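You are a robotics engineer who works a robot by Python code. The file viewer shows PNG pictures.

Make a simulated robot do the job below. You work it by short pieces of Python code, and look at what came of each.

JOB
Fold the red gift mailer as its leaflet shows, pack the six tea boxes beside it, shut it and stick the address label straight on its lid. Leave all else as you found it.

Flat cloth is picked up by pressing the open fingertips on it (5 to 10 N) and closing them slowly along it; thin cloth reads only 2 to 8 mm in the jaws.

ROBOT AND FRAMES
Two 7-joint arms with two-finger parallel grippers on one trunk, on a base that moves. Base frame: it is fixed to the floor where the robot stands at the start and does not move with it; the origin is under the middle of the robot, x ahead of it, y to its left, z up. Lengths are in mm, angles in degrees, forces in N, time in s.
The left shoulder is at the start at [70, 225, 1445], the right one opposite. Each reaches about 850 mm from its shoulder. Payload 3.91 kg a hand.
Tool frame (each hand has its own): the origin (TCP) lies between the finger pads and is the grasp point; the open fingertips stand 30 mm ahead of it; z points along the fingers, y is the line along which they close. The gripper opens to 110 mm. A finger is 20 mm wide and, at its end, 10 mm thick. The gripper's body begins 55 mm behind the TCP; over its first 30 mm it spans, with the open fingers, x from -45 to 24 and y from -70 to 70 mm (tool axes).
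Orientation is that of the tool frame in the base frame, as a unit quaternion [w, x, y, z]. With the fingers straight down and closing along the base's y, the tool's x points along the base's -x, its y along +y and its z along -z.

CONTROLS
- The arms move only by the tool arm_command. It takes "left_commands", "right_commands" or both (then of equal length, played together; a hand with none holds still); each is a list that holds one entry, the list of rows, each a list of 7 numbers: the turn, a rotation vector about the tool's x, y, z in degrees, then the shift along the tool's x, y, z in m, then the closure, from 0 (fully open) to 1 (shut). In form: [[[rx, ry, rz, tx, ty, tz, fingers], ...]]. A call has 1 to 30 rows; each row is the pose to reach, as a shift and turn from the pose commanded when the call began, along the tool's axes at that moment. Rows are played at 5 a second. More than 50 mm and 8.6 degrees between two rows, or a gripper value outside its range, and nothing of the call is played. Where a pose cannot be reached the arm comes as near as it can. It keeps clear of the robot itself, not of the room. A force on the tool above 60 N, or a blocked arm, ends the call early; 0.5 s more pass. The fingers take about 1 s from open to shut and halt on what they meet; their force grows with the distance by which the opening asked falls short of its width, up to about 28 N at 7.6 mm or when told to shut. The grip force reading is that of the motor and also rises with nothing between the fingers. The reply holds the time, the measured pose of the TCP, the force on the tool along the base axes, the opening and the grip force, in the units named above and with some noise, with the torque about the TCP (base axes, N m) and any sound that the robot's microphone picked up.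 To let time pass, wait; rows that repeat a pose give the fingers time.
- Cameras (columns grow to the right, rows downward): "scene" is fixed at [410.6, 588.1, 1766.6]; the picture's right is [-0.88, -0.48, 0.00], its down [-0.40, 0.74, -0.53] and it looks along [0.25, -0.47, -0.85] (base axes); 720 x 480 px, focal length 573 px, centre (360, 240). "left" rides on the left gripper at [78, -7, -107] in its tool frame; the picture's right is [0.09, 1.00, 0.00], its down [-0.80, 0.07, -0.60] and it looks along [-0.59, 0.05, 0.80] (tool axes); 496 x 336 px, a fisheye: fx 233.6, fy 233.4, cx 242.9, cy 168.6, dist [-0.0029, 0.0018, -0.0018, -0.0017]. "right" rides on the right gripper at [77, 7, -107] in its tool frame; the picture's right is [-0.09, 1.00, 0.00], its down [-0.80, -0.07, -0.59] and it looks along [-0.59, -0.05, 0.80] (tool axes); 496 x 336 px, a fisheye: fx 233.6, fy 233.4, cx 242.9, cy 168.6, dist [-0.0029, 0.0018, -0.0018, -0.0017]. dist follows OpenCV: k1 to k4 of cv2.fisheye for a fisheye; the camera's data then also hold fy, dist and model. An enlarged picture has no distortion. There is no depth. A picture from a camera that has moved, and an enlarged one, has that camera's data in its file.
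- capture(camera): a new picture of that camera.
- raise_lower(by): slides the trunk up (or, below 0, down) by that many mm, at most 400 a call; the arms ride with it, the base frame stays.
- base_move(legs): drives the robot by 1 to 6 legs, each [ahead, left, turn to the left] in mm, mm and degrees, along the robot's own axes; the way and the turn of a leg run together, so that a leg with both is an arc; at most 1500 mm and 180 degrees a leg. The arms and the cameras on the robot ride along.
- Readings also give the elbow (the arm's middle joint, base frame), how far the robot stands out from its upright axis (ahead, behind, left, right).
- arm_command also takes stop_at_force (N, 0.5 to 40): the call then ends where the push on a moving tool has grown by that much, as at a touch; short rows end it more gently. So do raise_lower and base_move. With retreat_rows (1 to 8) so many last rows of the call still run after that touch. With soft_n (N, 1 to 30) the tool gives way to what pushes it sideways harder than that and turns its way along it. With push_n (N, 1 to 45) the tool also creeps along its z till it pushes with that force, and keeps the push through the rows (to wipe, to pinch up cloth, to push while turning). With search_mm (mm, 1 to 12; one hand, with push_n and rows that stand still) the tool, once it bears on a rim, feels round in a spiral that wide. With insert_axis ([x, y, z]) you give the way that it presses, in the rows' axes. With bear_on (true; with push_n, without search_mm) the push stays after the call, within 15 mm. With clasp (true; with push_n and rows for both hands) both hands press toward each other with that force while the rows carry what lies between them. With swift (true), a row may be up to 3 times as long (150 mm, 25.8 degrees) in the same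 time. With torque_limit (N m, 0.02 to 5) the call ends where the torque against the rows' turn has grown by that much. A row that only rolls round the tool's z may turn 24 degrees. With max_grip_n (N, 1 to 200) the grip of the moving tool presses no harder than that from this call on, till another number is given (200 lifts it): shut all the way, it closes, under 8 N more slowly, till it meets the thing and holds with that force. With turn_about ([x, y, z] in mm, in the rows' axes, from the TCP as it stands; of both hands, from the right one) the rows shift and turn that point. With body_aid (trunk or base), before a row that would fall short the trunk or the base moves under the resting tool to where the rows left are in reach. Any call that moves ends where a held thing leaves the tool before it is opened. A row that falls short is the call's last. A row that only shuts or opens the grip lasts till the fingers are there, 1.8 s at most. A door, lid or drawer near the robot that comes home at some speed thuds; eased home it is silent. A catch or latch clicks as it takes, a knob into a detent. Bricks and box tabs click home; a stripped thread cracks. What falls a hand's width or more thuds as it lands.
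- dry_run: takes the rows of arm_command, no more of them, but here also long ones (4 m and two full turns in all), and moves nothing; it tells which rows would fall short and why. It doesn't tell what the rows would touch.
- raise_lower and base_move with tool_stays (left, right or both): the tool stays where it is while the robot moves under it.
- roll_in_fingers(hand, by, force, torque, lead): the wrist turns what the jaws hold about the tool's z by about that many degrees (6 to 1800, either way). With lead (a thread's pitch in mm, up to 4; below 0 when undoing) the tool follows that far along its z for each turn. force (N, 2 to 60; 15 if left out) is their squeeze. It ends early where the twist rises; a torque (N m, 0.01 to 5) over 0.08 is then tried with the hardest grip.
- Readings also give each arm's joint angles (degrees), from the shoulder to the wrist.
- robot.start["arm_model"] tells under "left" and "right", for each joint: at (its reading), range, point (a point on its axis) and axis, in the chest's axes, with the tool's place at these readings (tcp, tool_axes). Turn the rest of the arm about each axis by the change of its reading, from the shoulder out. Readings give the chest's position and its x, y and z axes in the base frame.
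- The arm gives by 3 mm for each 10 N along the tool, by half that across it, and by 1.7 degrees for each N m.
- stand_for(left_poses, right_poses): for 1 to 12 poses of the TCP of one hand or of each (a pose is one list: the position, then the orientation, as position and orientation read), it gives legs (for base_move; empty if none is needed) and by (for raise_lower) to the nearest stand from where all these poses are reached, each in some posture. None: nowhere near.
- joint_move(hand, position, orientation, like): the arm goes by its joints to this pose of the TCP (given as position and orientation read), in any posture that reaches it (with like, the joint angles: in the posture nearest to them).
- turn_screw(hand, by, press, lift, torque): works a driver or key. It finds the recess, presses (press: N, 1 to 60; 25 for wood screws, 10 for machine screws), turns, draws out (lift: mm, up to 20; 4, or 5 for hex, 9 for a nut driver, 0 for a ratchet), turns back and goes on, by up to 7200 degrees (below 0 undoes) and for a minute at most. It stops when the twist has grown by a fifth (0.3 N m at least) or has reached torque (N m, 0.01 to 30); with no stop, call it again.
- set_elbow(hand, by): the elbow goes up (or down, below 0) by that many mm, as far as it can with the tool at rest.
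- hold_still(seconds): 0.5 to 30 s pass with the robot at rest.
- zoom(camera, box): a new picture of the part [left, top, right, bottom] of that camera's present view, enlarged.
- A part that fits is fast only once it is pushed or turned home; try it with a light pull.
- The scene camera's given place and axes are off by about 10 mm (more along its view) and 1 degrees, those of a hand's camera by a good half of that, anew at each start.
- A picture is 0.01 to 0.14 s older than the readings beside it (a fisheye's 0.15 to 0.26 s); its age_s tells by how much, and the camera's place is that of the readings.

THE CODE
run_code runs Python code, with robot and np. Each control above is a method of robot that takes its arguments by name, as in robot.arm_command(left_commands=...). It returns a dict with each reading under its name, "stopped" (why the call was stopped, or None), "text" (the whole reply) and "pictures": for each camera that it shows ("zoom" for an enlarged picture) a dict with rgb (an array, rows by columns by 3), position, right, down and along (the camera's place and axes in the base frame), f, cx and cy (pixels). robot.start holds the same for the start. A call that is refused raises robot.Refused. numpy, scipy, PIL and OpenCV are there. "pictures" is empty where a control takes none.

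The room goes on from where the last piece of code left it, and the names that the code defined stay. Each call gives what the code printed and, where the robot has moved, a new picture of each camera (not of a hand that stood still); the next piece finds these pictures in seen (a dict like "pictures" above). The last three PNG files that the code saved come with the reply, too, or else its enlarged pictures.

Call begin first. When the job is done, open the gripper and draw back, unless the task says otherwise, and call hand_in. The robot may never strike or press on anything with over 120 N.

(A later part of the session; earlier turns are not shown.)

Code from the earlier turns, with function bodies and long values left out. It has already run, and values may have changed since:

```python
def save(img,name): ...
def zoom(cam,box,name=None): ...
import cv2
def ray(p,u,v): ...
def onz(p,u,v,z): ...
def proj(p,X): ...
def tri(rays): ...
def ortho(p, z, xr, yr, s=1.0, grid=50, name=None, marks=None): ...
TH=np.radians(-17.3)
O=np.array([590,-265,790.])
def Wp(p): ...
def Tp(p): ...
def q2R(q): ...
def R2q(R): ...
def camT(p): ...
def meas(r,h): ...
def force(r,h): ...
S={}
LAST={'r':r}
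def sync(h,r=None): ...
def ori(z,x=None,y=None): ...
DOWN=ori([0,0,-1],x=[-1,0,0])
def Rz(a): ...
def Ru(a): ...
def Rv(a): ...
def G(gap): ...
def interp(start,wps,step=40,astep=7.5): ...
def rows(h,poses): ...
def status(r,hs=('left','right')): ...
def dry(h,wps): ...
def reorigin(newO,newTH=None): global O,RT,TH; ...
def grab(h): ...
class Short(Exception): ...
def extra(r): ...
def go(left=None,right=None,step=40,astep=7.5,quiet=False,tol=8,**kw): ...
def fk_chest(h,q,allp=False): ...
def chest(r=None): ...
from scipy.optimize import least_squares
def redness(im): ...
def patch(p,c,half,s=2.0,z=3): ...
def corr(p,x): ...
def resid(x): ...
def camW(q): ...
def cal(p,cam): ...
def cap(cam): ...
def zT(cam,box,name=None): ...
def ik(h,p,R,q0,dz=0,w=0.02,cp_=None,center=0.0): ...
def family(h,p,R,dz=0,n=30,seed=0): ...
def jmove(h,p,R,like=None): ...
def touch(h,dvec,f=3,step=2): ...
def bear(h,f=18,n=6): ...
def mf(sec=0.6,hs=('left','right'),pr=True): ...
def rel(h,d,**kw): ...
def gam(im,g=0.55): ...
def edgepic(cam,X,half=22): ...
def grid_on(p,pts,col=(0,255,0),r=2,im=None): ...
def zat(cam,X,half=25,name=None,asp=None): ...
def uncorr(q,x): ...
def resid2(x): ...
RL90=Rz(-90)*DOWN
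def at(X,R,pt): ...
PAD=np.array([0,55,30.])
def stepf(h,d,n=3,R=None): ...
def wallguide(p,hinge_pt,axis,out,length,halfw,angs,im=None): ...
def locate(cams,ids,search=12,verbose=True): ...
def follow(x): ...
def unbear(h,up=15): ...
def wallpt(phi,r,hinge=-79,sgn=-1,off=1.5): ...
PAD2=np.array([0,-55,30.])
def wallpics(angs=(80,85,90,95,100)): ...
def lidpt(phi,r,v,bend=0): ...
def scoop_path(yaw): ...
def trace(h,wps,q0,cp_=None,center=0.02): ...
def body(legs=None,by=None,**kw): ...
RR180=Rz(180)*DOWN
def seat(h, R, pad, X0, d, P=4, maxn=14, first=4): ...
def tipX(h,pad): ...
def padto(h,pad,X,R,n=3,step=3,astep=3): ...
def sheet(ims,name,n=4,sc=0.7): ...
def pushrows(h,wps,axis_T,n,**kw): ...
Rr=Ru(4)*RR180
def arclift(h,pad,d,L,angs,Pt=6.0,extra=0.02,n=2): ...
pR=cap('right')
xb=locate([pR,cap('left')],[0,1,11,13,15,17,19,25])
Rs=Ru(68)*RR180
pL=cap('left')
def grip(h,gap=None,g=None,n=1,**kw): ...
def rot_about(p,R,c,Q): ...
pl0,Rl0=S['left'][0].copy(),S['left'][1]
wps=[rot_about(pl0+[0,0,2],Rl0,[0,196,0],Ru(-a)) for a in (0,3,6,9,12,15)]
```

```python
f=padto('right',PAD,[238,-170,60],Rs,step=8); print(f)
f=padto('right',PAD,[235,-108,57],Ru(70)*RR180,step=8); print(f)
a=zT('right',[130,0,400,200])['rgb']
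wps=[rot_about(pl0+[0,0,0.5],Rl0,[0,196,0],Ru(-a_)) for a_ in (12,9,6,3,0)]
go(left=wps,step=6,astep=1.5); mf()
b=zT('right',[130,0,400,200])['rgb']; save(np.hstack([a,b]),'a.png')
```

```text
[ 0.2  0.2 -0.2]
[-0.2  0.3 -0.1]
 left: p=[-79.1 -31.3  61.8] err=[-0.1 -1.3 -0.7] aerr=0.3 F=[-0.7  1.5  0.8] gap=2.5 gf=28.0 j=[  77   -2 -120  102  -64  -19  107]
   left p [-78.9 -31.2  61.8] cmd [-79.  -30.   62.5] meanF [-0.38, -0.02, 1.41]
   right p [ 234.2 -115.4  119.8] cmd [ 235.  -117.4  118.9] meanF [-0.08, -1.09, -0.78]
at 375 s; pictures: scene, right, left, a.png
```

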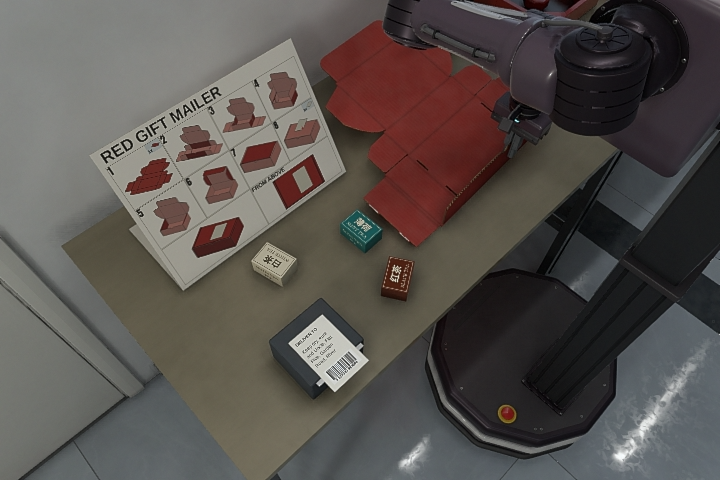

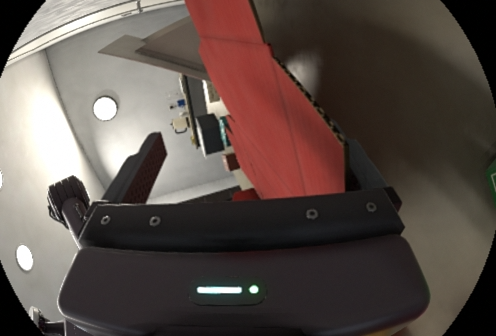

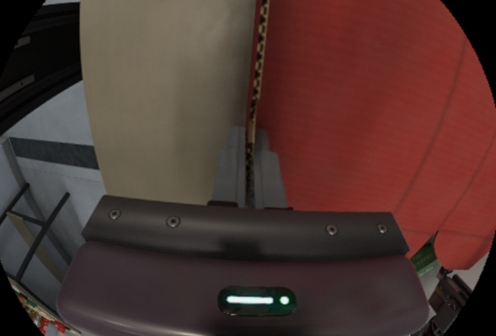

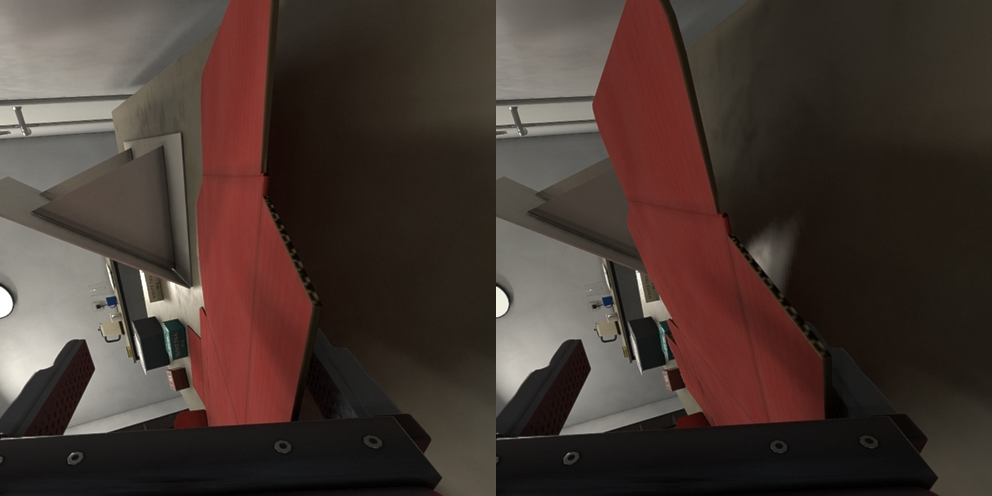

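```python
padto('right',PAD,[235,-108,47],Ru(70)*RR180,step=5)
grip('left',gap=40,n=3,max_grip_n=200)
Rl=Rz(-45)*DOWN
go(left=[([-79,-30,125],),([-10,30,125],Rl,G(80)),([-10,30,70],Rl)],step=15,astep=6)
zT('scene',[300,40,600,260],'a.png')
```

```text
left: p=[-79.1 -31.6  62.2] err=[-0.1 -1.6 -0.3] aerr=0.2 F=[0.1 0.2 0.9] gap=39.8 gf=0.1 j=[  77   -2 -120  102  -64  -19  106]
 left: p=[-9.5 29.  69.7] err=[ 0.5 -1.  -0.3] aerr=0.4 F=[ 0.5 -0.4  0.3] gap=79.5 gf=0.1 j=[  76   14 -115  102  -65  -19  135]
at 381 s; pictures: scene, right, left, a.png
```

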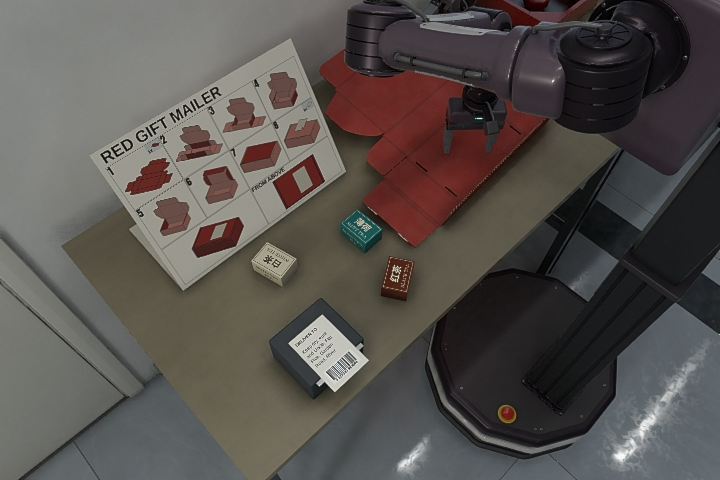

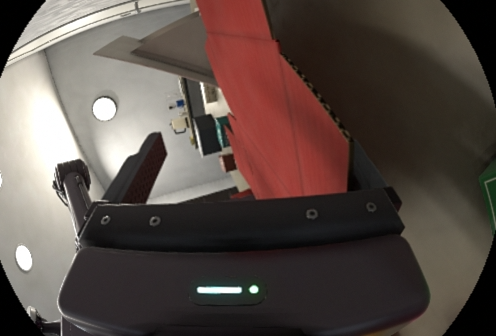

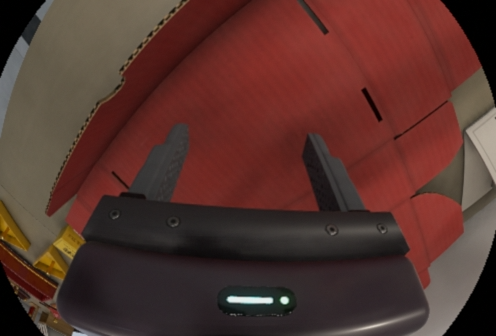

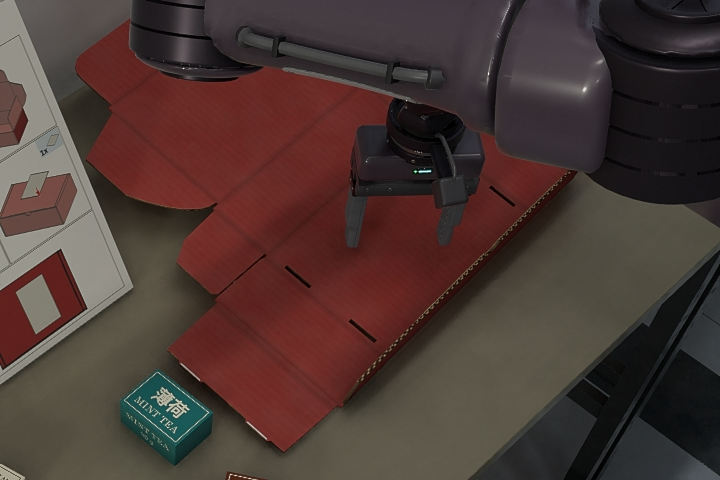

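```python
r=go(left=[([-10,30,25],)],step=3,stop_at_force=8); bear('left',25,8)
xb=locate([cap('left'),zT('scene',[300,40,600,260])],[0,1,3,5,6,22],search=15)
def arm_pts(h):
    cp,cM=chest(); P,M,pts,axs=fk_chest(h,LAST['r'][h+'_joint angles'],True); return (cM@pts.T).T+cp
print(arm_pts('left')[3:],arm_pts('right')[3:])
mf()
```

```text
>> ["stopped in row 15 (left hand): the force on the tool changed by as much as was asked; the commanded pose now lies on the row's line, as far along as the tool got"]
 left: p=[-9.3 29.2 34. ] err=[0. 0. 0.] aerr=0.0 F=[-0.8  0.6  4.3] gap=79.4 gf=0.0 j=[  73   13 -118   97  -61  -20  132]
  >> []
 left: p=[-10.4  29.9  33. ] err=[0. 0. 0.] aerr=0.0 F=[-0.5  3.  24.8] gap=79.1 gf=0.0 j=[  73   12 -118   97  -61  -20  131]
  lm 0 [ 41.9 116.8] [-2.5  3.5] 0.96
  lm 22 [ 78.9 196.7] [-1.5  5.5] 0.96
  lm 0 [ 41.9 116.8] [-2.  3.] 0.97
  lm 1 [-42.3 117.5] [1.5 3. ] 0.9
  lm 5 [ 72.  274.2] [0. 1.] 0.98
  lm 6 [-73.3 275. ] [-1.   0.5] 1.0
  lm 22 [ 78.9 196.7] [-1.5  1.5] 0.98
blank at [-1.88, 2.61, -0.18] rms 1.48 7
[[ 26.1 279.5 432.9]
 [ 14.   29.9 294.5]
 [-12.   28.1 224.1]
 [-12.   28.3 169.1]] [[ -41.3 -329.6  393.1]
 [ 198.6 -303.2  240.3]
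 [ 230.9 -296.2  172.9]
 [ 230.9 -244.4  154.5]]
   left p [-10.4  29.9  33. ] cmd [-10.4  29.9  33. ] meanF [-0.93, 2.86, 23.99]
   right p [ 234.7 -116.8  108.7] cmd [ 235.  -117.4  108.9] meanF [0.61, -0.69, -1.8]
at 387 s; pictures: scene, left, 437_zoom.png
```

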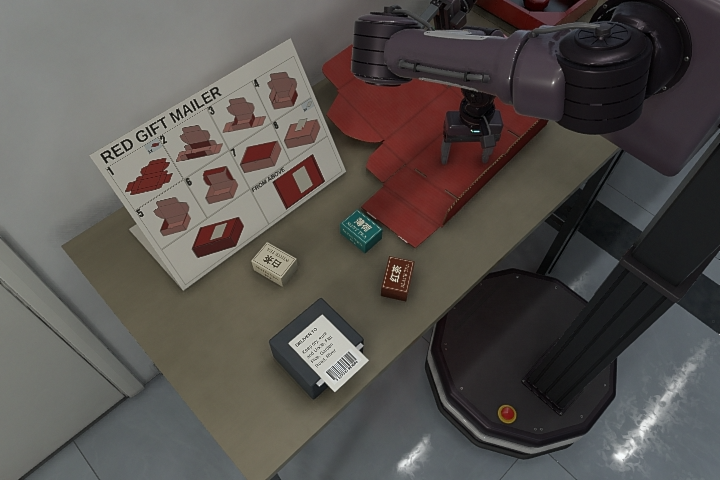

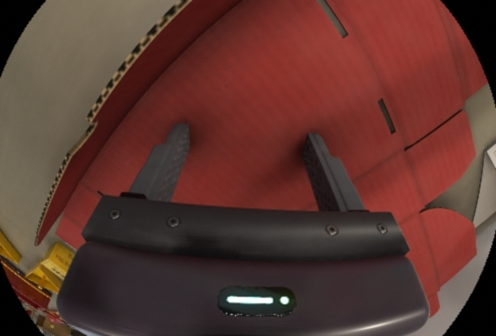

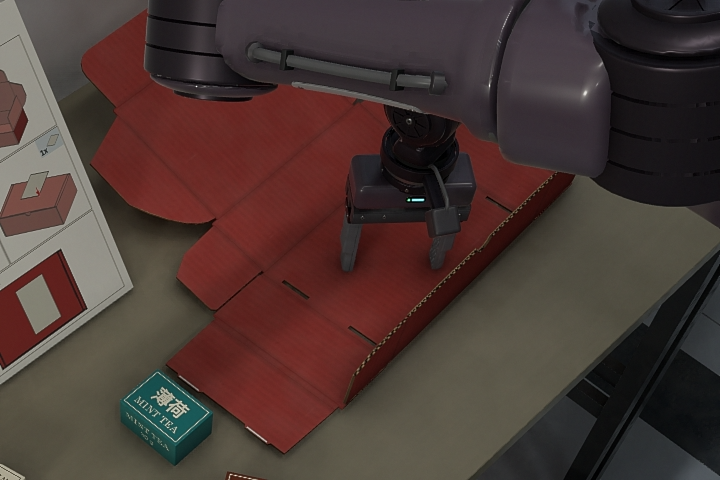

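```python
follow([-1.0,2.5,-0.1])
def lidpose(phi,bend,roll,tilt,r=157,v=-101):
    X=lidpt(phi,r,v,bend); b=np.radians(phi+bend); X=X+1.5*np.array([np.sin(b),0,-np.cos(b)])
    return X,Rv(-roll)*Ru(tilt)*RR180
for a in ((19,6,20,76),(26,10,34,84),(36,12,48,88),(48,14,62,88),(58,14,72,88),(66,14,80,88)):
    X,R=lidpose(*a); f=padto('right',PAD,X,R,step=7,astep=4); print(a,f,tipX('right',PAD),np.round(LAST['r']['right_joint angles']))
    if np.linalg.norm(f)>8: break
zT('scene',[300,0,600,240],'a.png')
```

```text
(19, 6, 20, 76) [ 2.  -1.3 -2.1] [ 223.9 -100.3   58.8] [ 53.  38. -88.  56. -21.  60. -76.]
(26, 10, 34, 84) [ 1.4 -0.2 -1.6] [ 211.7 -100.3   81.7] [ 50.  40. -88.  58. -13.  68. -85.]
(36, 12, 48, 88) [ 1.8  0.  -1. ] [194.1 -99.2 106.9] [ 48.  44. -89.  64.  -6.  70. -95.]
(48, 14, 62, 88) [ 1.7 -0.4 -0.8] [166.2 -98.6 129.7] [  48.   52.  -92.   76.    0.   66. -106.]
(58, 14, 72, 88) [ 1.7 -0.4  0.1] [143.1 -99.2 143.1] [  47.   56.  -94.   82.    5.   64. -114.]
(66, 14, 80, 88) [ 1.7 -0.2  0.2] [122.5 -99.8 151.1] [  47.   58.  -97.   86.    8.   63. -122.]
at 397 s; pictures: scene, right, a.png
```

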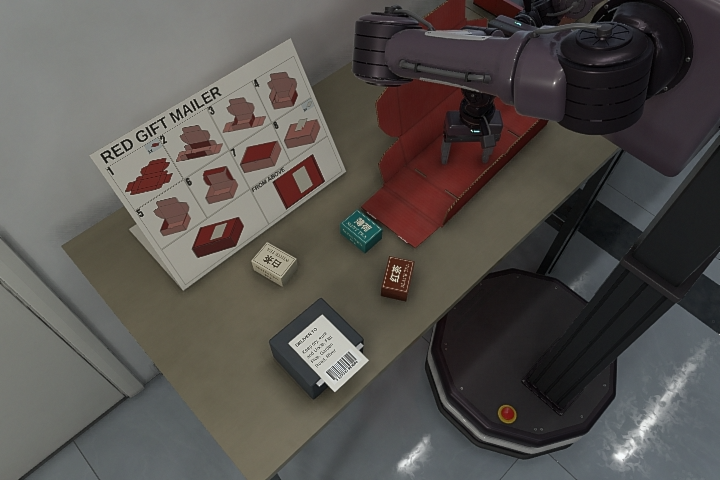

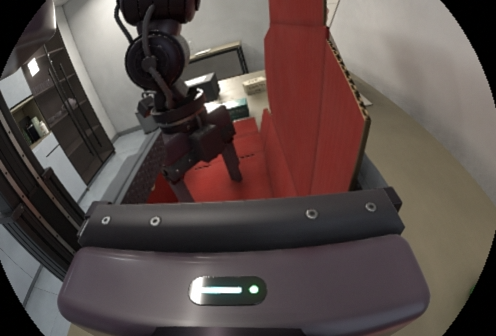

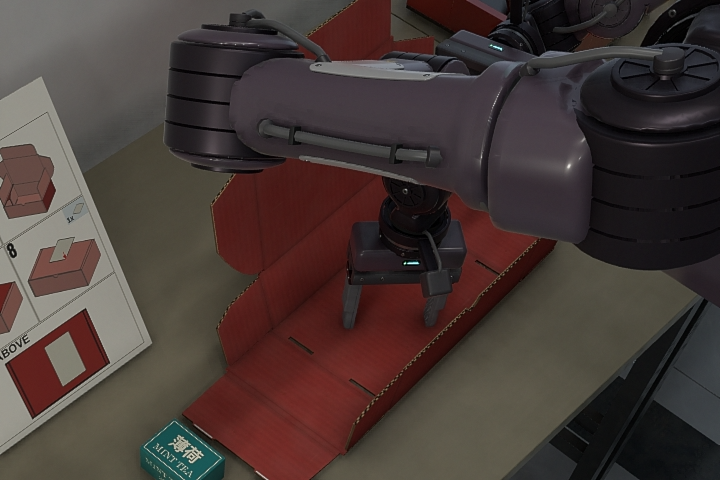

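```python
for a in ((55,6,62,88),(44,2,48,88),(36,0,38,88)):
    X,R=lidpose(*a); f=padto('right',PAD,X,R,step=7,astep=4); print(a,f)
unbear('left')
Rl=Ru(-30)*RL90
go(left=[([-10,40,125],),([-18,200,125],RL90,G(64)),(at([-18,188,60],Rl,[0,0,30]),Rl),(at([-18,188,22],Rl,[0,0,30]),Rl)],step=20,astep=6)
touch('left',[0,0,-22],f=3)
print(tipX('left',[0,0,30]))
def bear_dir(h,axis_T,f=22,n=8):
    ax=S[h][1].inv().apply(np.array(axis_T,float))
    r=robot.arm_command(**{h+'_commands':[[[0,0,0,0,0,0,S[h][2]]]*n]},push_n=f,bear_on=True,insert_axis=[float(a) for a in ax]); LAST['r']=r
    print('  >>',extra(r)); sync(h,r); status(r,[h]); return r
bear_dir('left',[0,0,-1],25)
zT('scene',[300,0,600,240],'a.png')
```

```text
(55, 6, 62, 88) [ 0.9  0.2 -0.1]
(44, 2, 48, 88) [ 0.7 -0.3 -0.7]
(36, 0, 38, 88) [ 0.  -0.1  0. ]
 left: p=[-16.1 203.1  49. ] err=[1.9 0.1 1. ] aerr=0.5 F=[-0.4 -0.7  0. ] gap=63.7 gf=0.1 j=[  68   68 -121  113  -24   -1   34]
  >> ["stopped in row 9 (left hand): the force on the tool changed by as much as was asked; the commanded pose now lies on the row's line, as far along as the tool got"]
 left: p=[-17.1 204.1  34.3] err=[0. 0. 0.] aerr=0.0 F=[0.6 0.9 2. ] gap=63.7 gf=0.0 j=[  66   66 -121  110  -23    0   33]
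[-17.  189.1   8.4]
  >> []
 left: p=[-16.7 203.5  33.7] err=[0. 0. 0.] aerr=0.0 F=[-2.2  5.8 23.5] gap=63.8 gf=0.5 j=[  66   66 -121  109  -23    0   33]
at 413 s; pictures: scene, right, left, a.png
```

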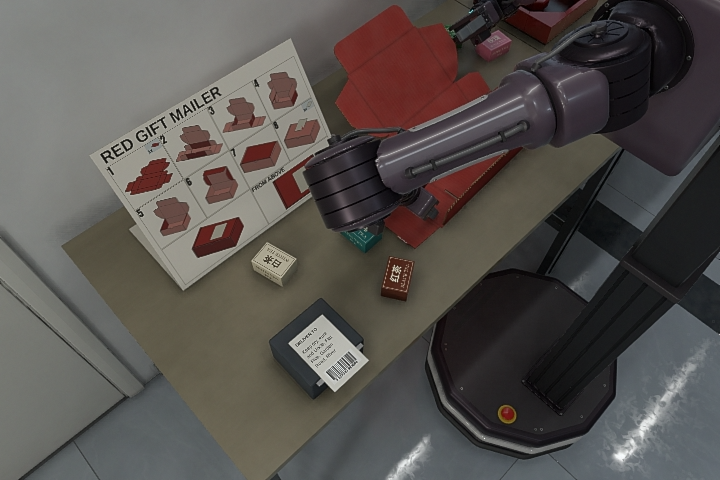

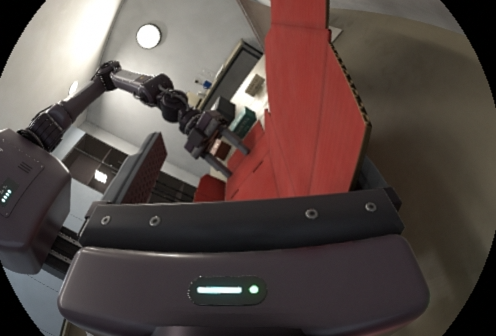

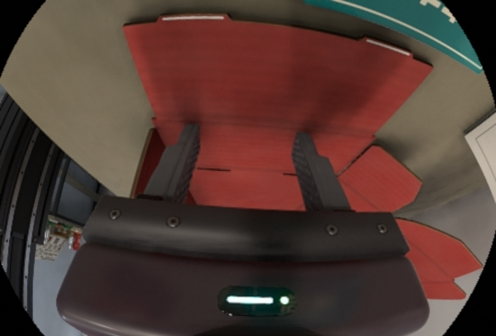

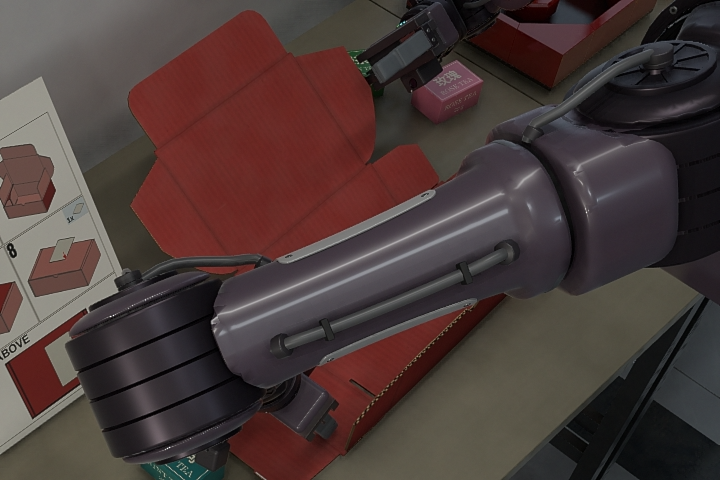

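```python
def lidpose2(phi,bend,r=172,v=-101):
    roll=min(90,phi+bend); X,R=lidpose(phi,bend,roll,90,r,v)
    if phi+bend>90: X=X+[0,0,10*min(1,(phi+bend-90)/10)]
    return X,R
def backguide(p,angs,v=196):
    im=np.ascontiguousarray(p['rgb'].copy())
    for an in angs:
        a=np.radians(an); pts=proj(p,np.array([[79+r*np.cos(a),v,1.5+r*np.sin(a)] for r in np.linspace(6,56,8)]))
        cv2.polylines(im,[np.round(pts*16).astype(np.int32)],False,(0,255,0) if an!=90 else (255,255,0),1,cv2.LINE_AA,4)
        cv2.putText(im,str(an),tuple(pts[-1].astype(int)),0,0.35,(255,255,255),1)
    return im
for a in ((38,0),(52,8),(66,14),(80,15),(95,16),(108,16),(116,16)):
    X,R=lidpose2(*a); f=padto('right',PAD,X,R,step=8,astep=4); print(a,f,tipX('right',PAD),np.round(LAST['r']['right_joint angles']))
    if np.linalg.norm(f)>7: break
save(backguide(zT('left',[290,60,470,240]),(100,110,120,130)),'a.png')
```

```text
(38, 0) [ 0.1 -0.1 -0.3] [ 214.  -100.6  105.8] [ 51.  38. -88.  54. -10.  77. -87.]
(52, 8) [ 0.6 -0.3 -0.6] [ 173.2 -101.   144.3] [  49.   51.  -92.   74.   -0.   69. -102.]
(66, 14) [ 0.8  0.4 -0.6] [ 125.7 -100.2  165.6] [  50.   58.  -99.   86.    8.   65. -121.]
(80, 15) [ 1.2 -0.1 -0.3] [  84.  -100.4  177.5] [  51.   63. -105.   93.   10.   62. -134.]
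(95, 16) [0.7 0.  0.4] [  36.7 -100.9  177.2] [  50.   68. -108.  100.   10.   60. -139.]
(108, 16) [1.3 0.6 0.2] [   1.3 -101.1  164.7] [  48.   70. -111.  102.   10.   60. -144.]
(116, 16) [ 0.6 -0.6  1. ] [ -19.8 -100.5  150.8] [  46.   69. -113.  102.   11.   59. -146.]
at 426 s; pictures: scene, right, a.png
```

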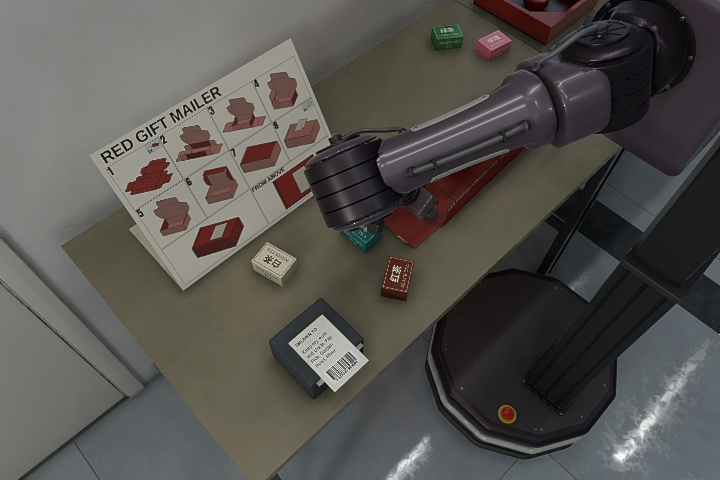

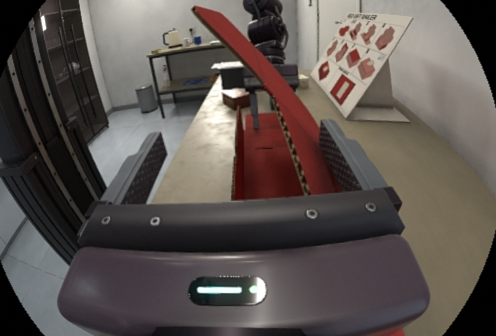

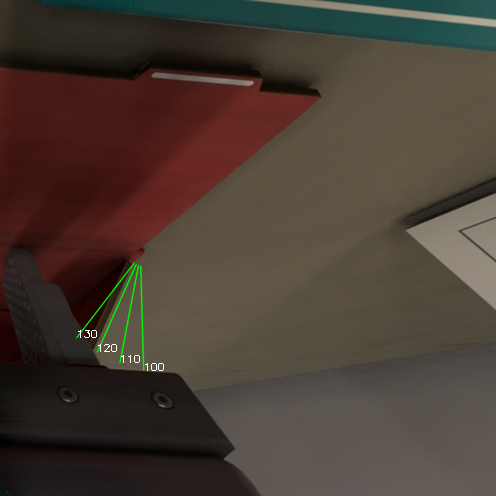

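```python
for a in ((105,12),(92,6),(80,0),(72,0)):
    X,R=lidpose2(*a); f=padto('right',PAD,X,R,step=8,astep=4); print(a,f)
a=backguide(zT('left',[290,60,470,240]),(70,80,90,100))
def polyline(im,p,pts,col=(0,255,0),closed=False):
    P=[]
    pts=[np.array(q,float) for q in pts]+([np.array(pts[0],float)] if closed else [])
    for i in range(len(pts)-1): P+=[pts[i]+(pts[i+1]-pts[i])*t for t in np.linspace(0,1,8)]
    uv=proj(p,np.array(P)); cv2.polylines(im,[np.round(np.clip(uv,-2000,3000)*16).astype(np.int32)],False,col,1,cv2.LINE_AA,4); return im
def lidlines(p,phi,bend,col=(0,255,0),im=None):
    im=np.ascontiguousarray(p['rgb'].copy()) if im is None else im
    for s in (1,-1):
        polyline(im,p,[lidpt(phi,r,s*v,bend if r>73 else 0) for r,v in ((3,122),(3,196),(55,196),(68,172),(71,122),(75,113),(90,141),(141,177),(198,177),(221,113),(227,113),(227,108),(285,108),(295,90),(295,0))],col)
    return im
z=zT('scene',[300,0,600,240]); save(lidlines(z,85,0),'b.png'); save(a,'a.png')
```

```text
(105, 12) [ 0.6 -0.2  0.2]
(92, 6) [ 0.7 -0.1  0. ]
(80, 0) [-0.1  0.1 -0.2]
(72, 0) [ 0.1  0.3 -0. ]
at 434 s; pictures: scene, right, b.png, a.png
```

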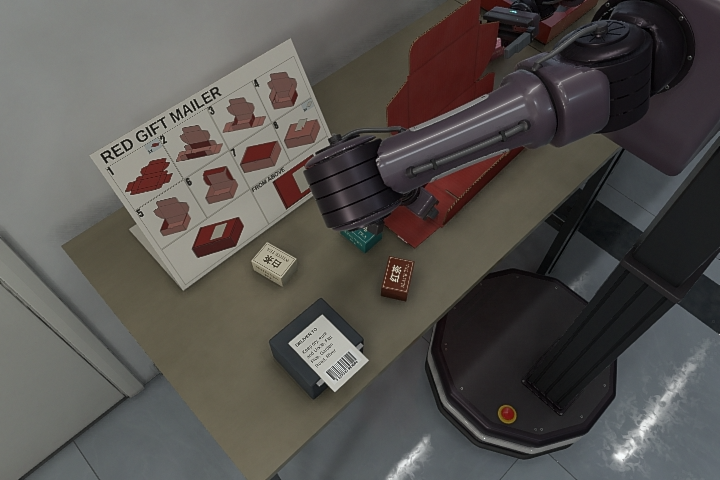

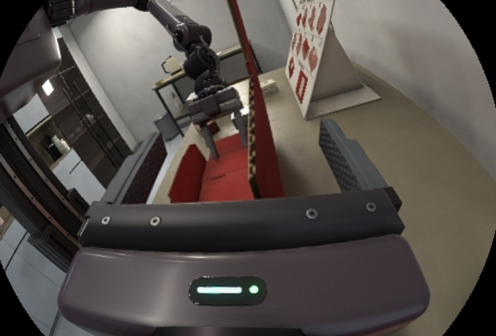

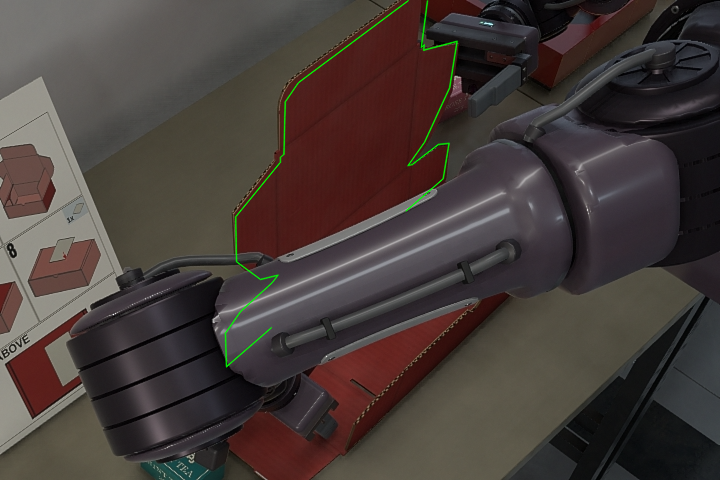

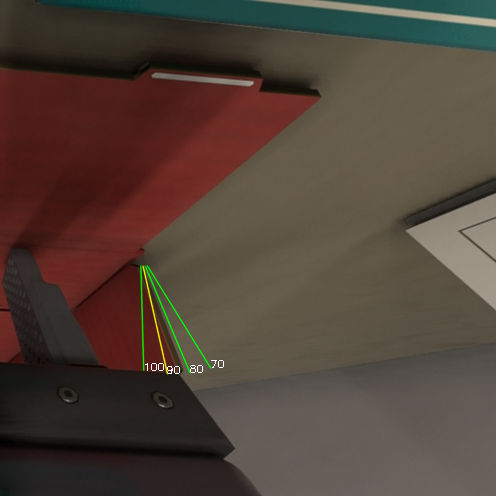

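```python
for a in ((85,4),(100,12),(112,16),(120.5,16)):
    X,R=lidpose2(*a); f=padto('right',PAD,X,R,step=8,astep=4); print(a,f)
a1=backguide(zT('left',[290,60,470,240]),(100,110,120,130))
for a in ((108,12),(95,6),(82,0),(76,0)):
    X,R=lidpose2(*a); f=padto('right',PAD,X,R,step=8,astep=4,n=0)
a2=backguide(zT('left',[290,60,470,240]),(70,80,90,100))
z=zT('scene',[300,0,600,240]); save(lidlines(z,89,0),'b.png'); save(np.hstack([a1,a2]),'a.png')
```

```text
(85, 4) [ 0.1  0.1 -0.3]
(100, 12) [ 0.5 -0.  -0. ]
(112, 16) [0.9 0.1 0.1]
(120.5, 16) [ 0.6 -0.2  0.9]
at 447 s; pictures: scene, right, b.png, a.png
```

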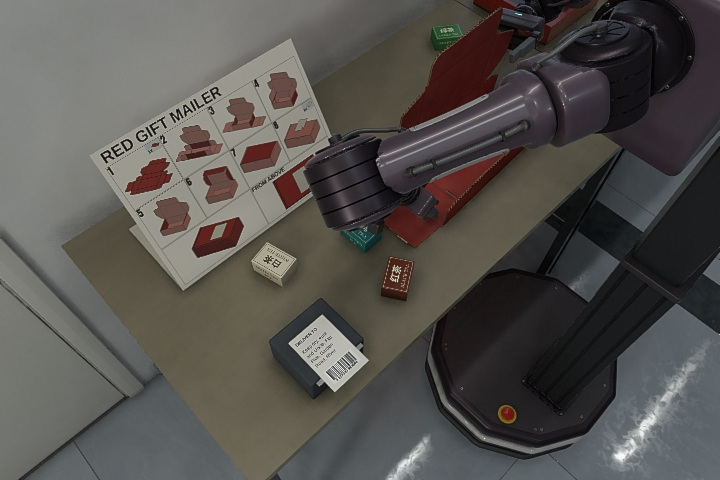

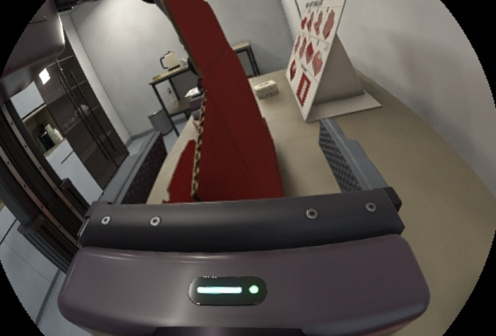

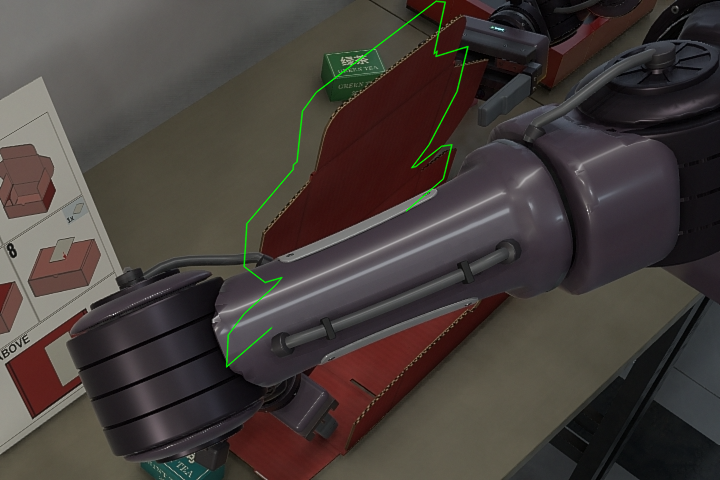

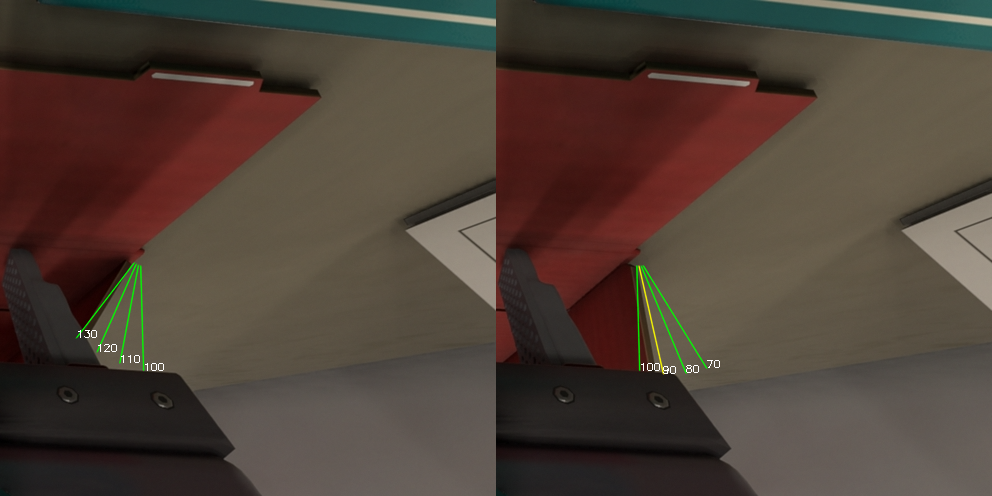

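```python
def fitlid(p,obs_,x0=(90,0)):
    s=least_squares(lambda x:np.concatenate([proj(p,lidpt(x[0],r,v,x[1] if r>73 else 0))-uv for r,v,uv in obs_]),x0); print('wall,bend',s.x,s.fun); return s.x
fitlid(z,[(198,177,(263,232)),(198,-177,(488,60)),(55,-196,(457,150)),(227,113,(311,176))])
def lidpose3(ang,r=172,v=-101):
    a=np.radians(ang); X=np.array([79+r*np.cos(a)-1.5*np.sin(a),v,1.5+r*np.sin(a)+1.5*np.cos(a)]); return X,Rv(-min(90,ang))*Ru(90)*RR180
for ang in (95,85,78):
    X,R=lidpose3(ang); f=padto('right',PAD2,X,R,step=8,astep=4); print(ang,f)
a1=backguide(zT('left',[290,60,470,240]),(70,80,90,100))
for ang in (88,104):
    X,R=lidpose3(ang); f=padto('right',PAD2,X,R,step=8,astep=4); print(ang,f)
a2=backguide(zT('left',[290,60,470,240]),(70,80,90,100))
z=zT('scene',[300,0,600,240]); save(lidlines(z,89,0),'b.png'); save(np.hstack([a1,a2]),'a.png')
```

```text
wall,bend [99.6 -7. ] [ 0.8  3.6 -3.9 -3.9  1.3 -1.1  1.3  1.2]
95 [ 0.3 -0.   0.1]
85 [0.2 0.  0.5]
78 [ 0.5 -0.3 -0. ]
88 [0.1 0.1 0.2]
104 [ 0.  -0.1  0.1]
at 456 s; pictures: scene, right, b.png, a.png
```

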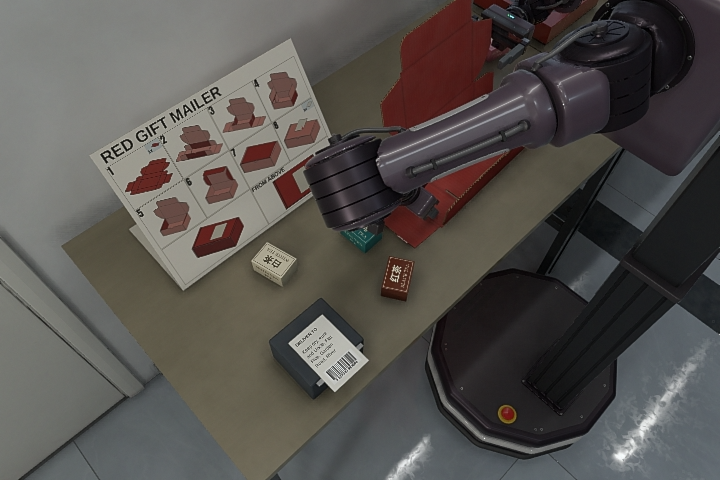

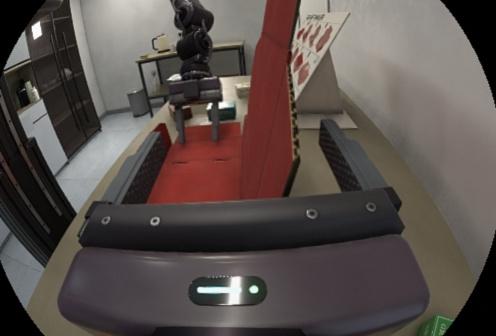

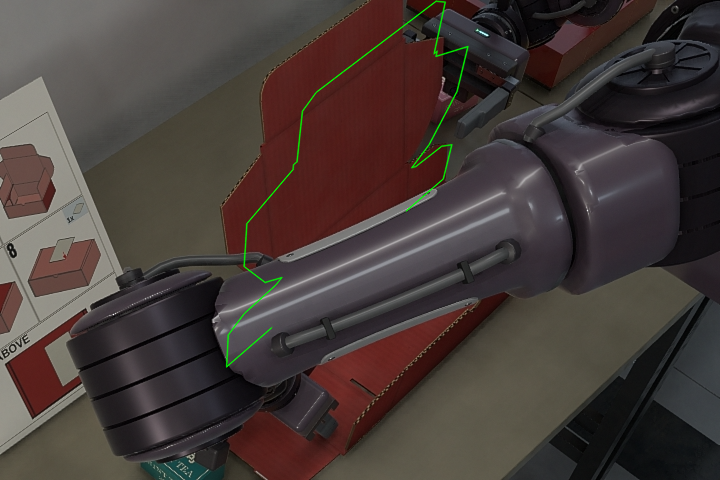

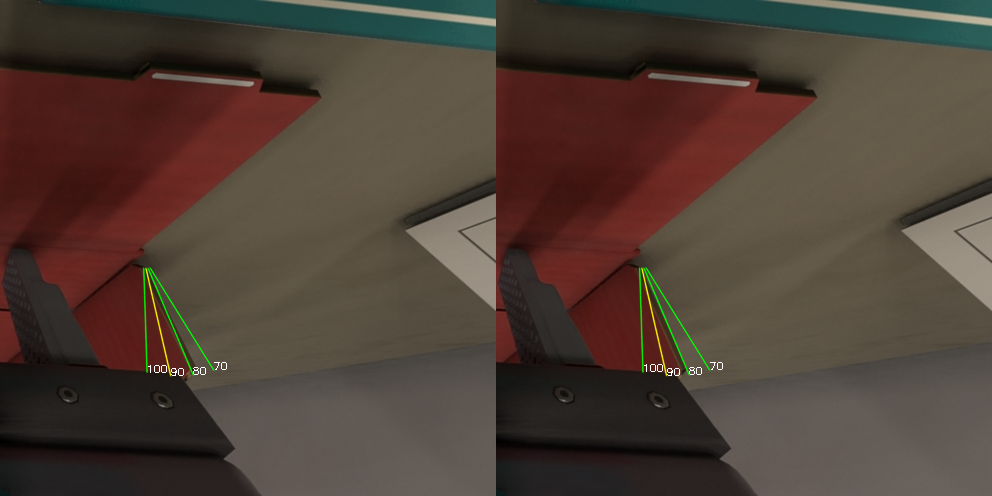

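```python
for a in ((78,0),(84,0),(88.5,0)):
    X,R=lidpose2(*a); f=padto('right',PAD,X,R,step=5,astep=3); print(a,f)
X,R=lidpose2(75,0); padto('right',PAD,X,R,step=6,astep=4,n=0)
rel('right',[0,-110,20],step=15)
a2=backguide(zT('left',[290,60,470,240]),(70,80,90,100))
z=zT('scene',[300,0,600,240]); save(lidlines(z,88,0),'b.png'); save(np.hstack([a2,lidlines(zT('right',[100,0,400,200]),88,0)]),'a.png')
```

```text
(78, 0) [-0.1  0.2  0. ]
(84, 0) [-0.   0.2 -0.2]
(88.5, 0) [ 0.4  0.3 -0.1]
 right: p=[  70.9 -240.6  200.7] err=[-0.9  0.4 -0.8] aerr=0.5 F=[-0.1  0.8 -0.6] gap=109.7 gf=0.1 j=[  51   68  -96   81    4   79 -116]
at 464 s; pictures: scene, right, b.png, a.png
```

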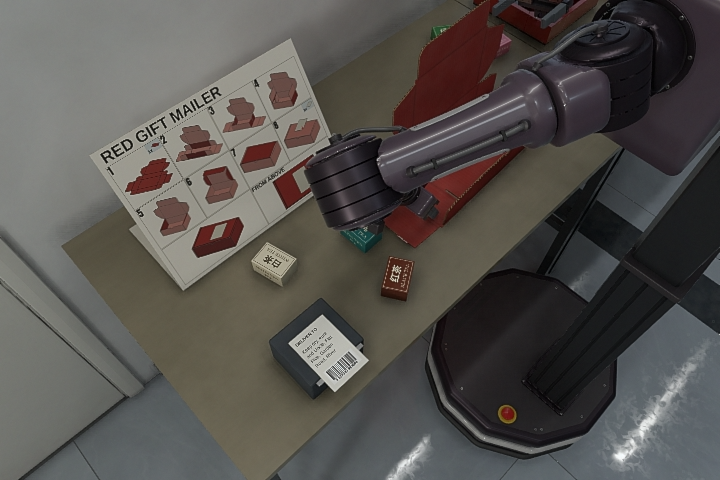

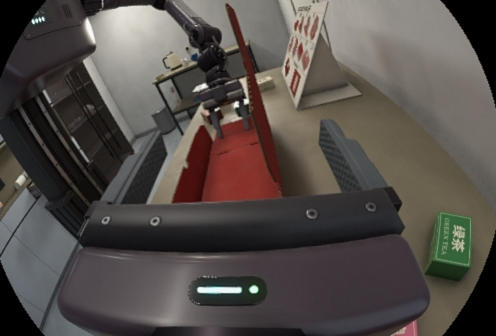

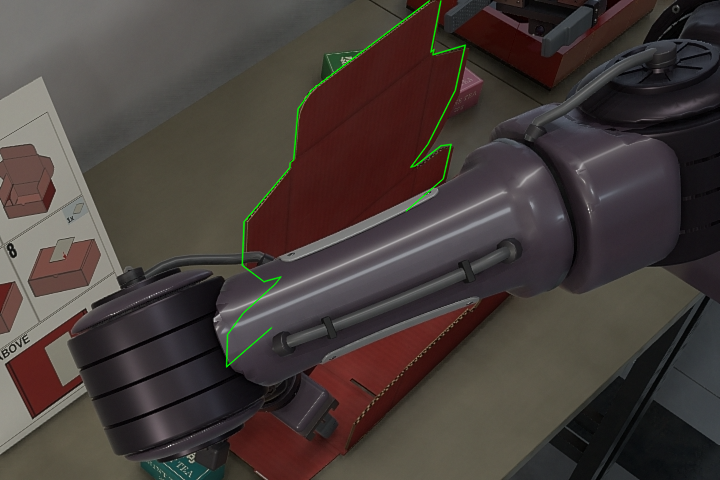

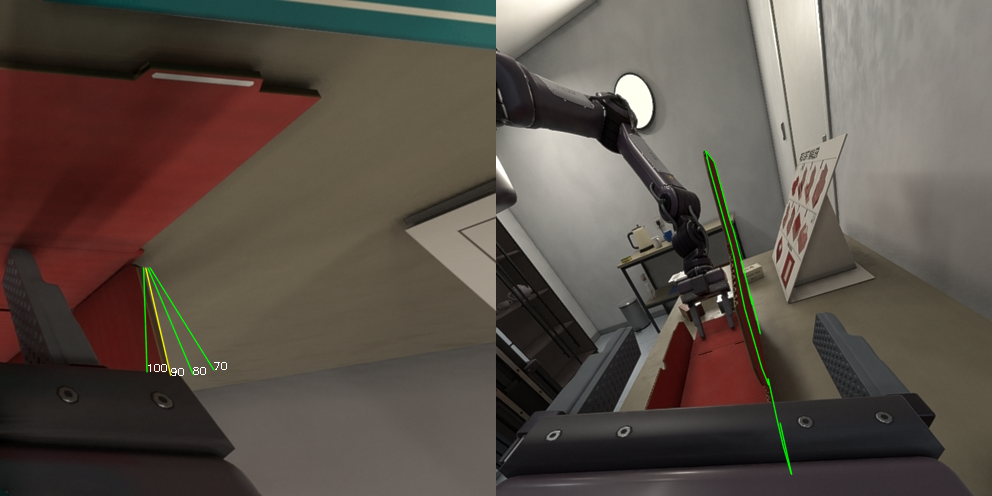

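```python
from matplotlib.path import Path as MPath
```

```text
Traceback (most recent call last):
  File "code62", line 1, in <module>
    from matplotlib.path import Path as MPath
ModuleNotFoundError: No module named 'matplotlib'
at 464 s; pictures: none, as the robot has not moved
```

```python
BOX=dict(front=90,back=89,eFL=0,eFR=0,eBL=0,eBR=0,sL=(0,0,0),sR=(0,0,0),lid=0,dL=0,dR=0,tuck=0)
def child(fr,org,a,b,ang):
    # frame: (o, ea, eb, n); org,a,b in parent's 2D coords; fold up by ang about a
    o,ea,eb,n=fr; o2=o+ea*org[0]+eb*org[1]; A=ea*a[0]+eb*a[1]; B=ea*b[0]+eb*b[1]; t=np.radians(ang)
    return (o2,A,B*np.cos(t)+n*np.sin(t),n*np.cos(t)-B*np.sin(t))
def panels(**kw):
    B={**BOX,**kw}; P={}
    base=(np.array([0,0,1.5]),np.array([1.,0,0]),np.array([0,1.,0]),np.array([0,0,1.]))
    rect=lambda w,l:[(-w,0),(w,0),(w,l),(-w,l)]
    P['base']=(base,[(-79,-124),(79,-124),(79,124),(-79,124)])
    ear=[(3,0),(71,0),(68,50),(55,75),(6,75),(3,71)]
    for nm,e,ang in (('F',-1,B['front']),('B',1,B['back'])):
        w=child(base,(79*e,0),(0,1),(e,0),ang); P[nm]=(w,rect(121.5,73))
        for sn,s in (('L',1),('R',-1)): P['e'+nm+sn]=(child(w,(121.5*s,0),(0,1),(s,0),B['e'+nm+sn]),ear)
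    lid=child(P['B'][0],(0,73),(1,0),(0,1),B['lid']); P['lid']=(lid,rect(113,154))
    P['tuck']=(child(lid,(0,154),(1,0),(0,1),B['tuck']),[(-108,0),(108,0),(108,50),(103,62),(90,68),(-90,68),(-103,62),(-108,50)])
    for sn,s in (('L',1),('R',-1)):
        P['d'+sn]=(child(lid,(113*s,0),(0,1),(s,0),B['d'+sn]),[(2,0),(148,0),(125,64),(67,64),(40,49),(24,37),(12,25),(5,13)])
        a=B['s'+sn]; o=child(base,(0,124*s),(1,0),(0,s),a[0]); P['o'+sn]=(o,rect(80,73.5))
        st=child(o,(0,73.5),(1,0),(0,1),a[1]); P['st'+sn]=(st,rect(77,6.5))
        P['i'+sn]=(child(st,(0,6.5),(1,0),(0,1),a[2]),[(-77,0),(77,0),(73,72),(-73,72)])
    return P
def pdist(pan,X):
    (o,ea,eb,n),poly=pan; q=X-o; a=q@ea;b=q@eb;c=q@n; poly=np.array(poly,float); p2=np.c_[a,b]
    d=np.full(len(X),1e9); sg=[]
    for i in range(len(poly)):
        A=poly[i];Bv=poly[(i+1)%len(poly)]-A; t=np.clip((p2-A)@Bv/(Bv@Bv),0,1)
        d=np.minimum(d,np.linalg.norm(p2-A-t[:,None]*Bv,axis=1)); sg.append(Bv[0]*(p2-A)[:,1]-Bv[1]*(p2-A)[:,0])
    sg=np.array(sg); ins=(sg>=0).all(0)|(sg<=0).all(0); d[ins]=0
    return np.hypot(d,c)-1.5,ins,c
def boxpts(x,y,z,st):
    g=[np.linspace(a,b,max(2,int(np.ceil(abs(b-a)/st))+1)) for a,b in (x,y,z)]
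    P=np.stack(np.meshgrid(*g,indexing='ij'),-1).reshape(-1,3)
    m=np.zeros(len(P),bool)
    for k in range(3): m|=(P[:,k]==g[k][0])|(P[:,k]==g[k][-1])
    return P[m]
def cylpts(r,z0,z1,st=8):
    return np.array([[r*np.cos(a),r*np.sin(a),z] for a in np.linspace(0,2*np.pi,int(2*np.pi*r/st)) for z in np.arange(z0,z1+1,st)])
_body=np.vstack([boxpts((-45,24),(-70,70),(-85,-55),5),boxpts((-45,30),(-70,70),(-105,-85),6)])
_cam=np.vstack([boxpts((66,108),(-24,24),(-145,-95),6),boxpts((30,70),(-12,12),(-135,-112),8)])
_wr=np.vstack([cylpts(45,-160,-105),cylpts(55,-240,-160)])
def hand(gap):
    f=[np.vstack([boxpts((-10,10),(s*gap/2,s*(gap/2+10)),(8,30),2),boxpts((-10,10),(s*gap/2,s*(gap/2+14)),(-55,8),2)]) for s in (1,-1)]
    return {'f+':f[0],'f-':f[1],'body':_body,'cam':_cam,'wrist':_wr}
OBST={}
def setobst(name,c,half,yaw): OBST[name]=(np.array(c,float),np.array(half,float),yaw)
def odist(ob,X):
    c,h,y=ob; q=np.abs(Rz(-y).apply(X-c))-h; return np.linalg.norm(np.maximum(q,0),axis=1)+np.minimum(q.max(1),0)
def clear(p,R,gap,th=6,skip=(),**kw):
    P=panels(**kw); out=[]
    for hn,pts in hand(gap).items():
        X=R.apply(pts)+p
        if X[:,2].min()<th and 'table' not in skip: out.append((hn,'table',round(float(X[:,2].min()),1)))
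        for pn,pan in P.items():
            if pn in skip: continue
            d=pdist(pan,X)[0].min()
            if d<th: out.append((hn,pn,round(float(d),1)))
        for on,ob in OBST.items():
            if on in skip: continue
            d=odist(ob,X).min()
            if d<th+4: out.append((hn,on,round(float(d),1)))
    return out
def draw(p,name=None,col=(0,255,0),only=None,**kw):
    im=np.ascontiguousarray(p['rgb'].copy())
    for pn,((o,ea,eb,n),poly) in panels(**kw).items():
        if only and pn not in only: continue
        polyline(im,p,[o+ea*a+eb*b for a,b in poly],col,True)
    if name: save(im,name)
    return im
# fixed things, kept in the base frame
s0=cal(robot.start['pictures']['scene'],'scene')
im=ortho(s0,35,(-220,380),(-520,680),1.15,name='a.png'); print(O,np.degrees(TH))
```

```text
[ 594.6 -270.3  799.5] -14.519246362717258
at 464 s; pictures: a.png
```

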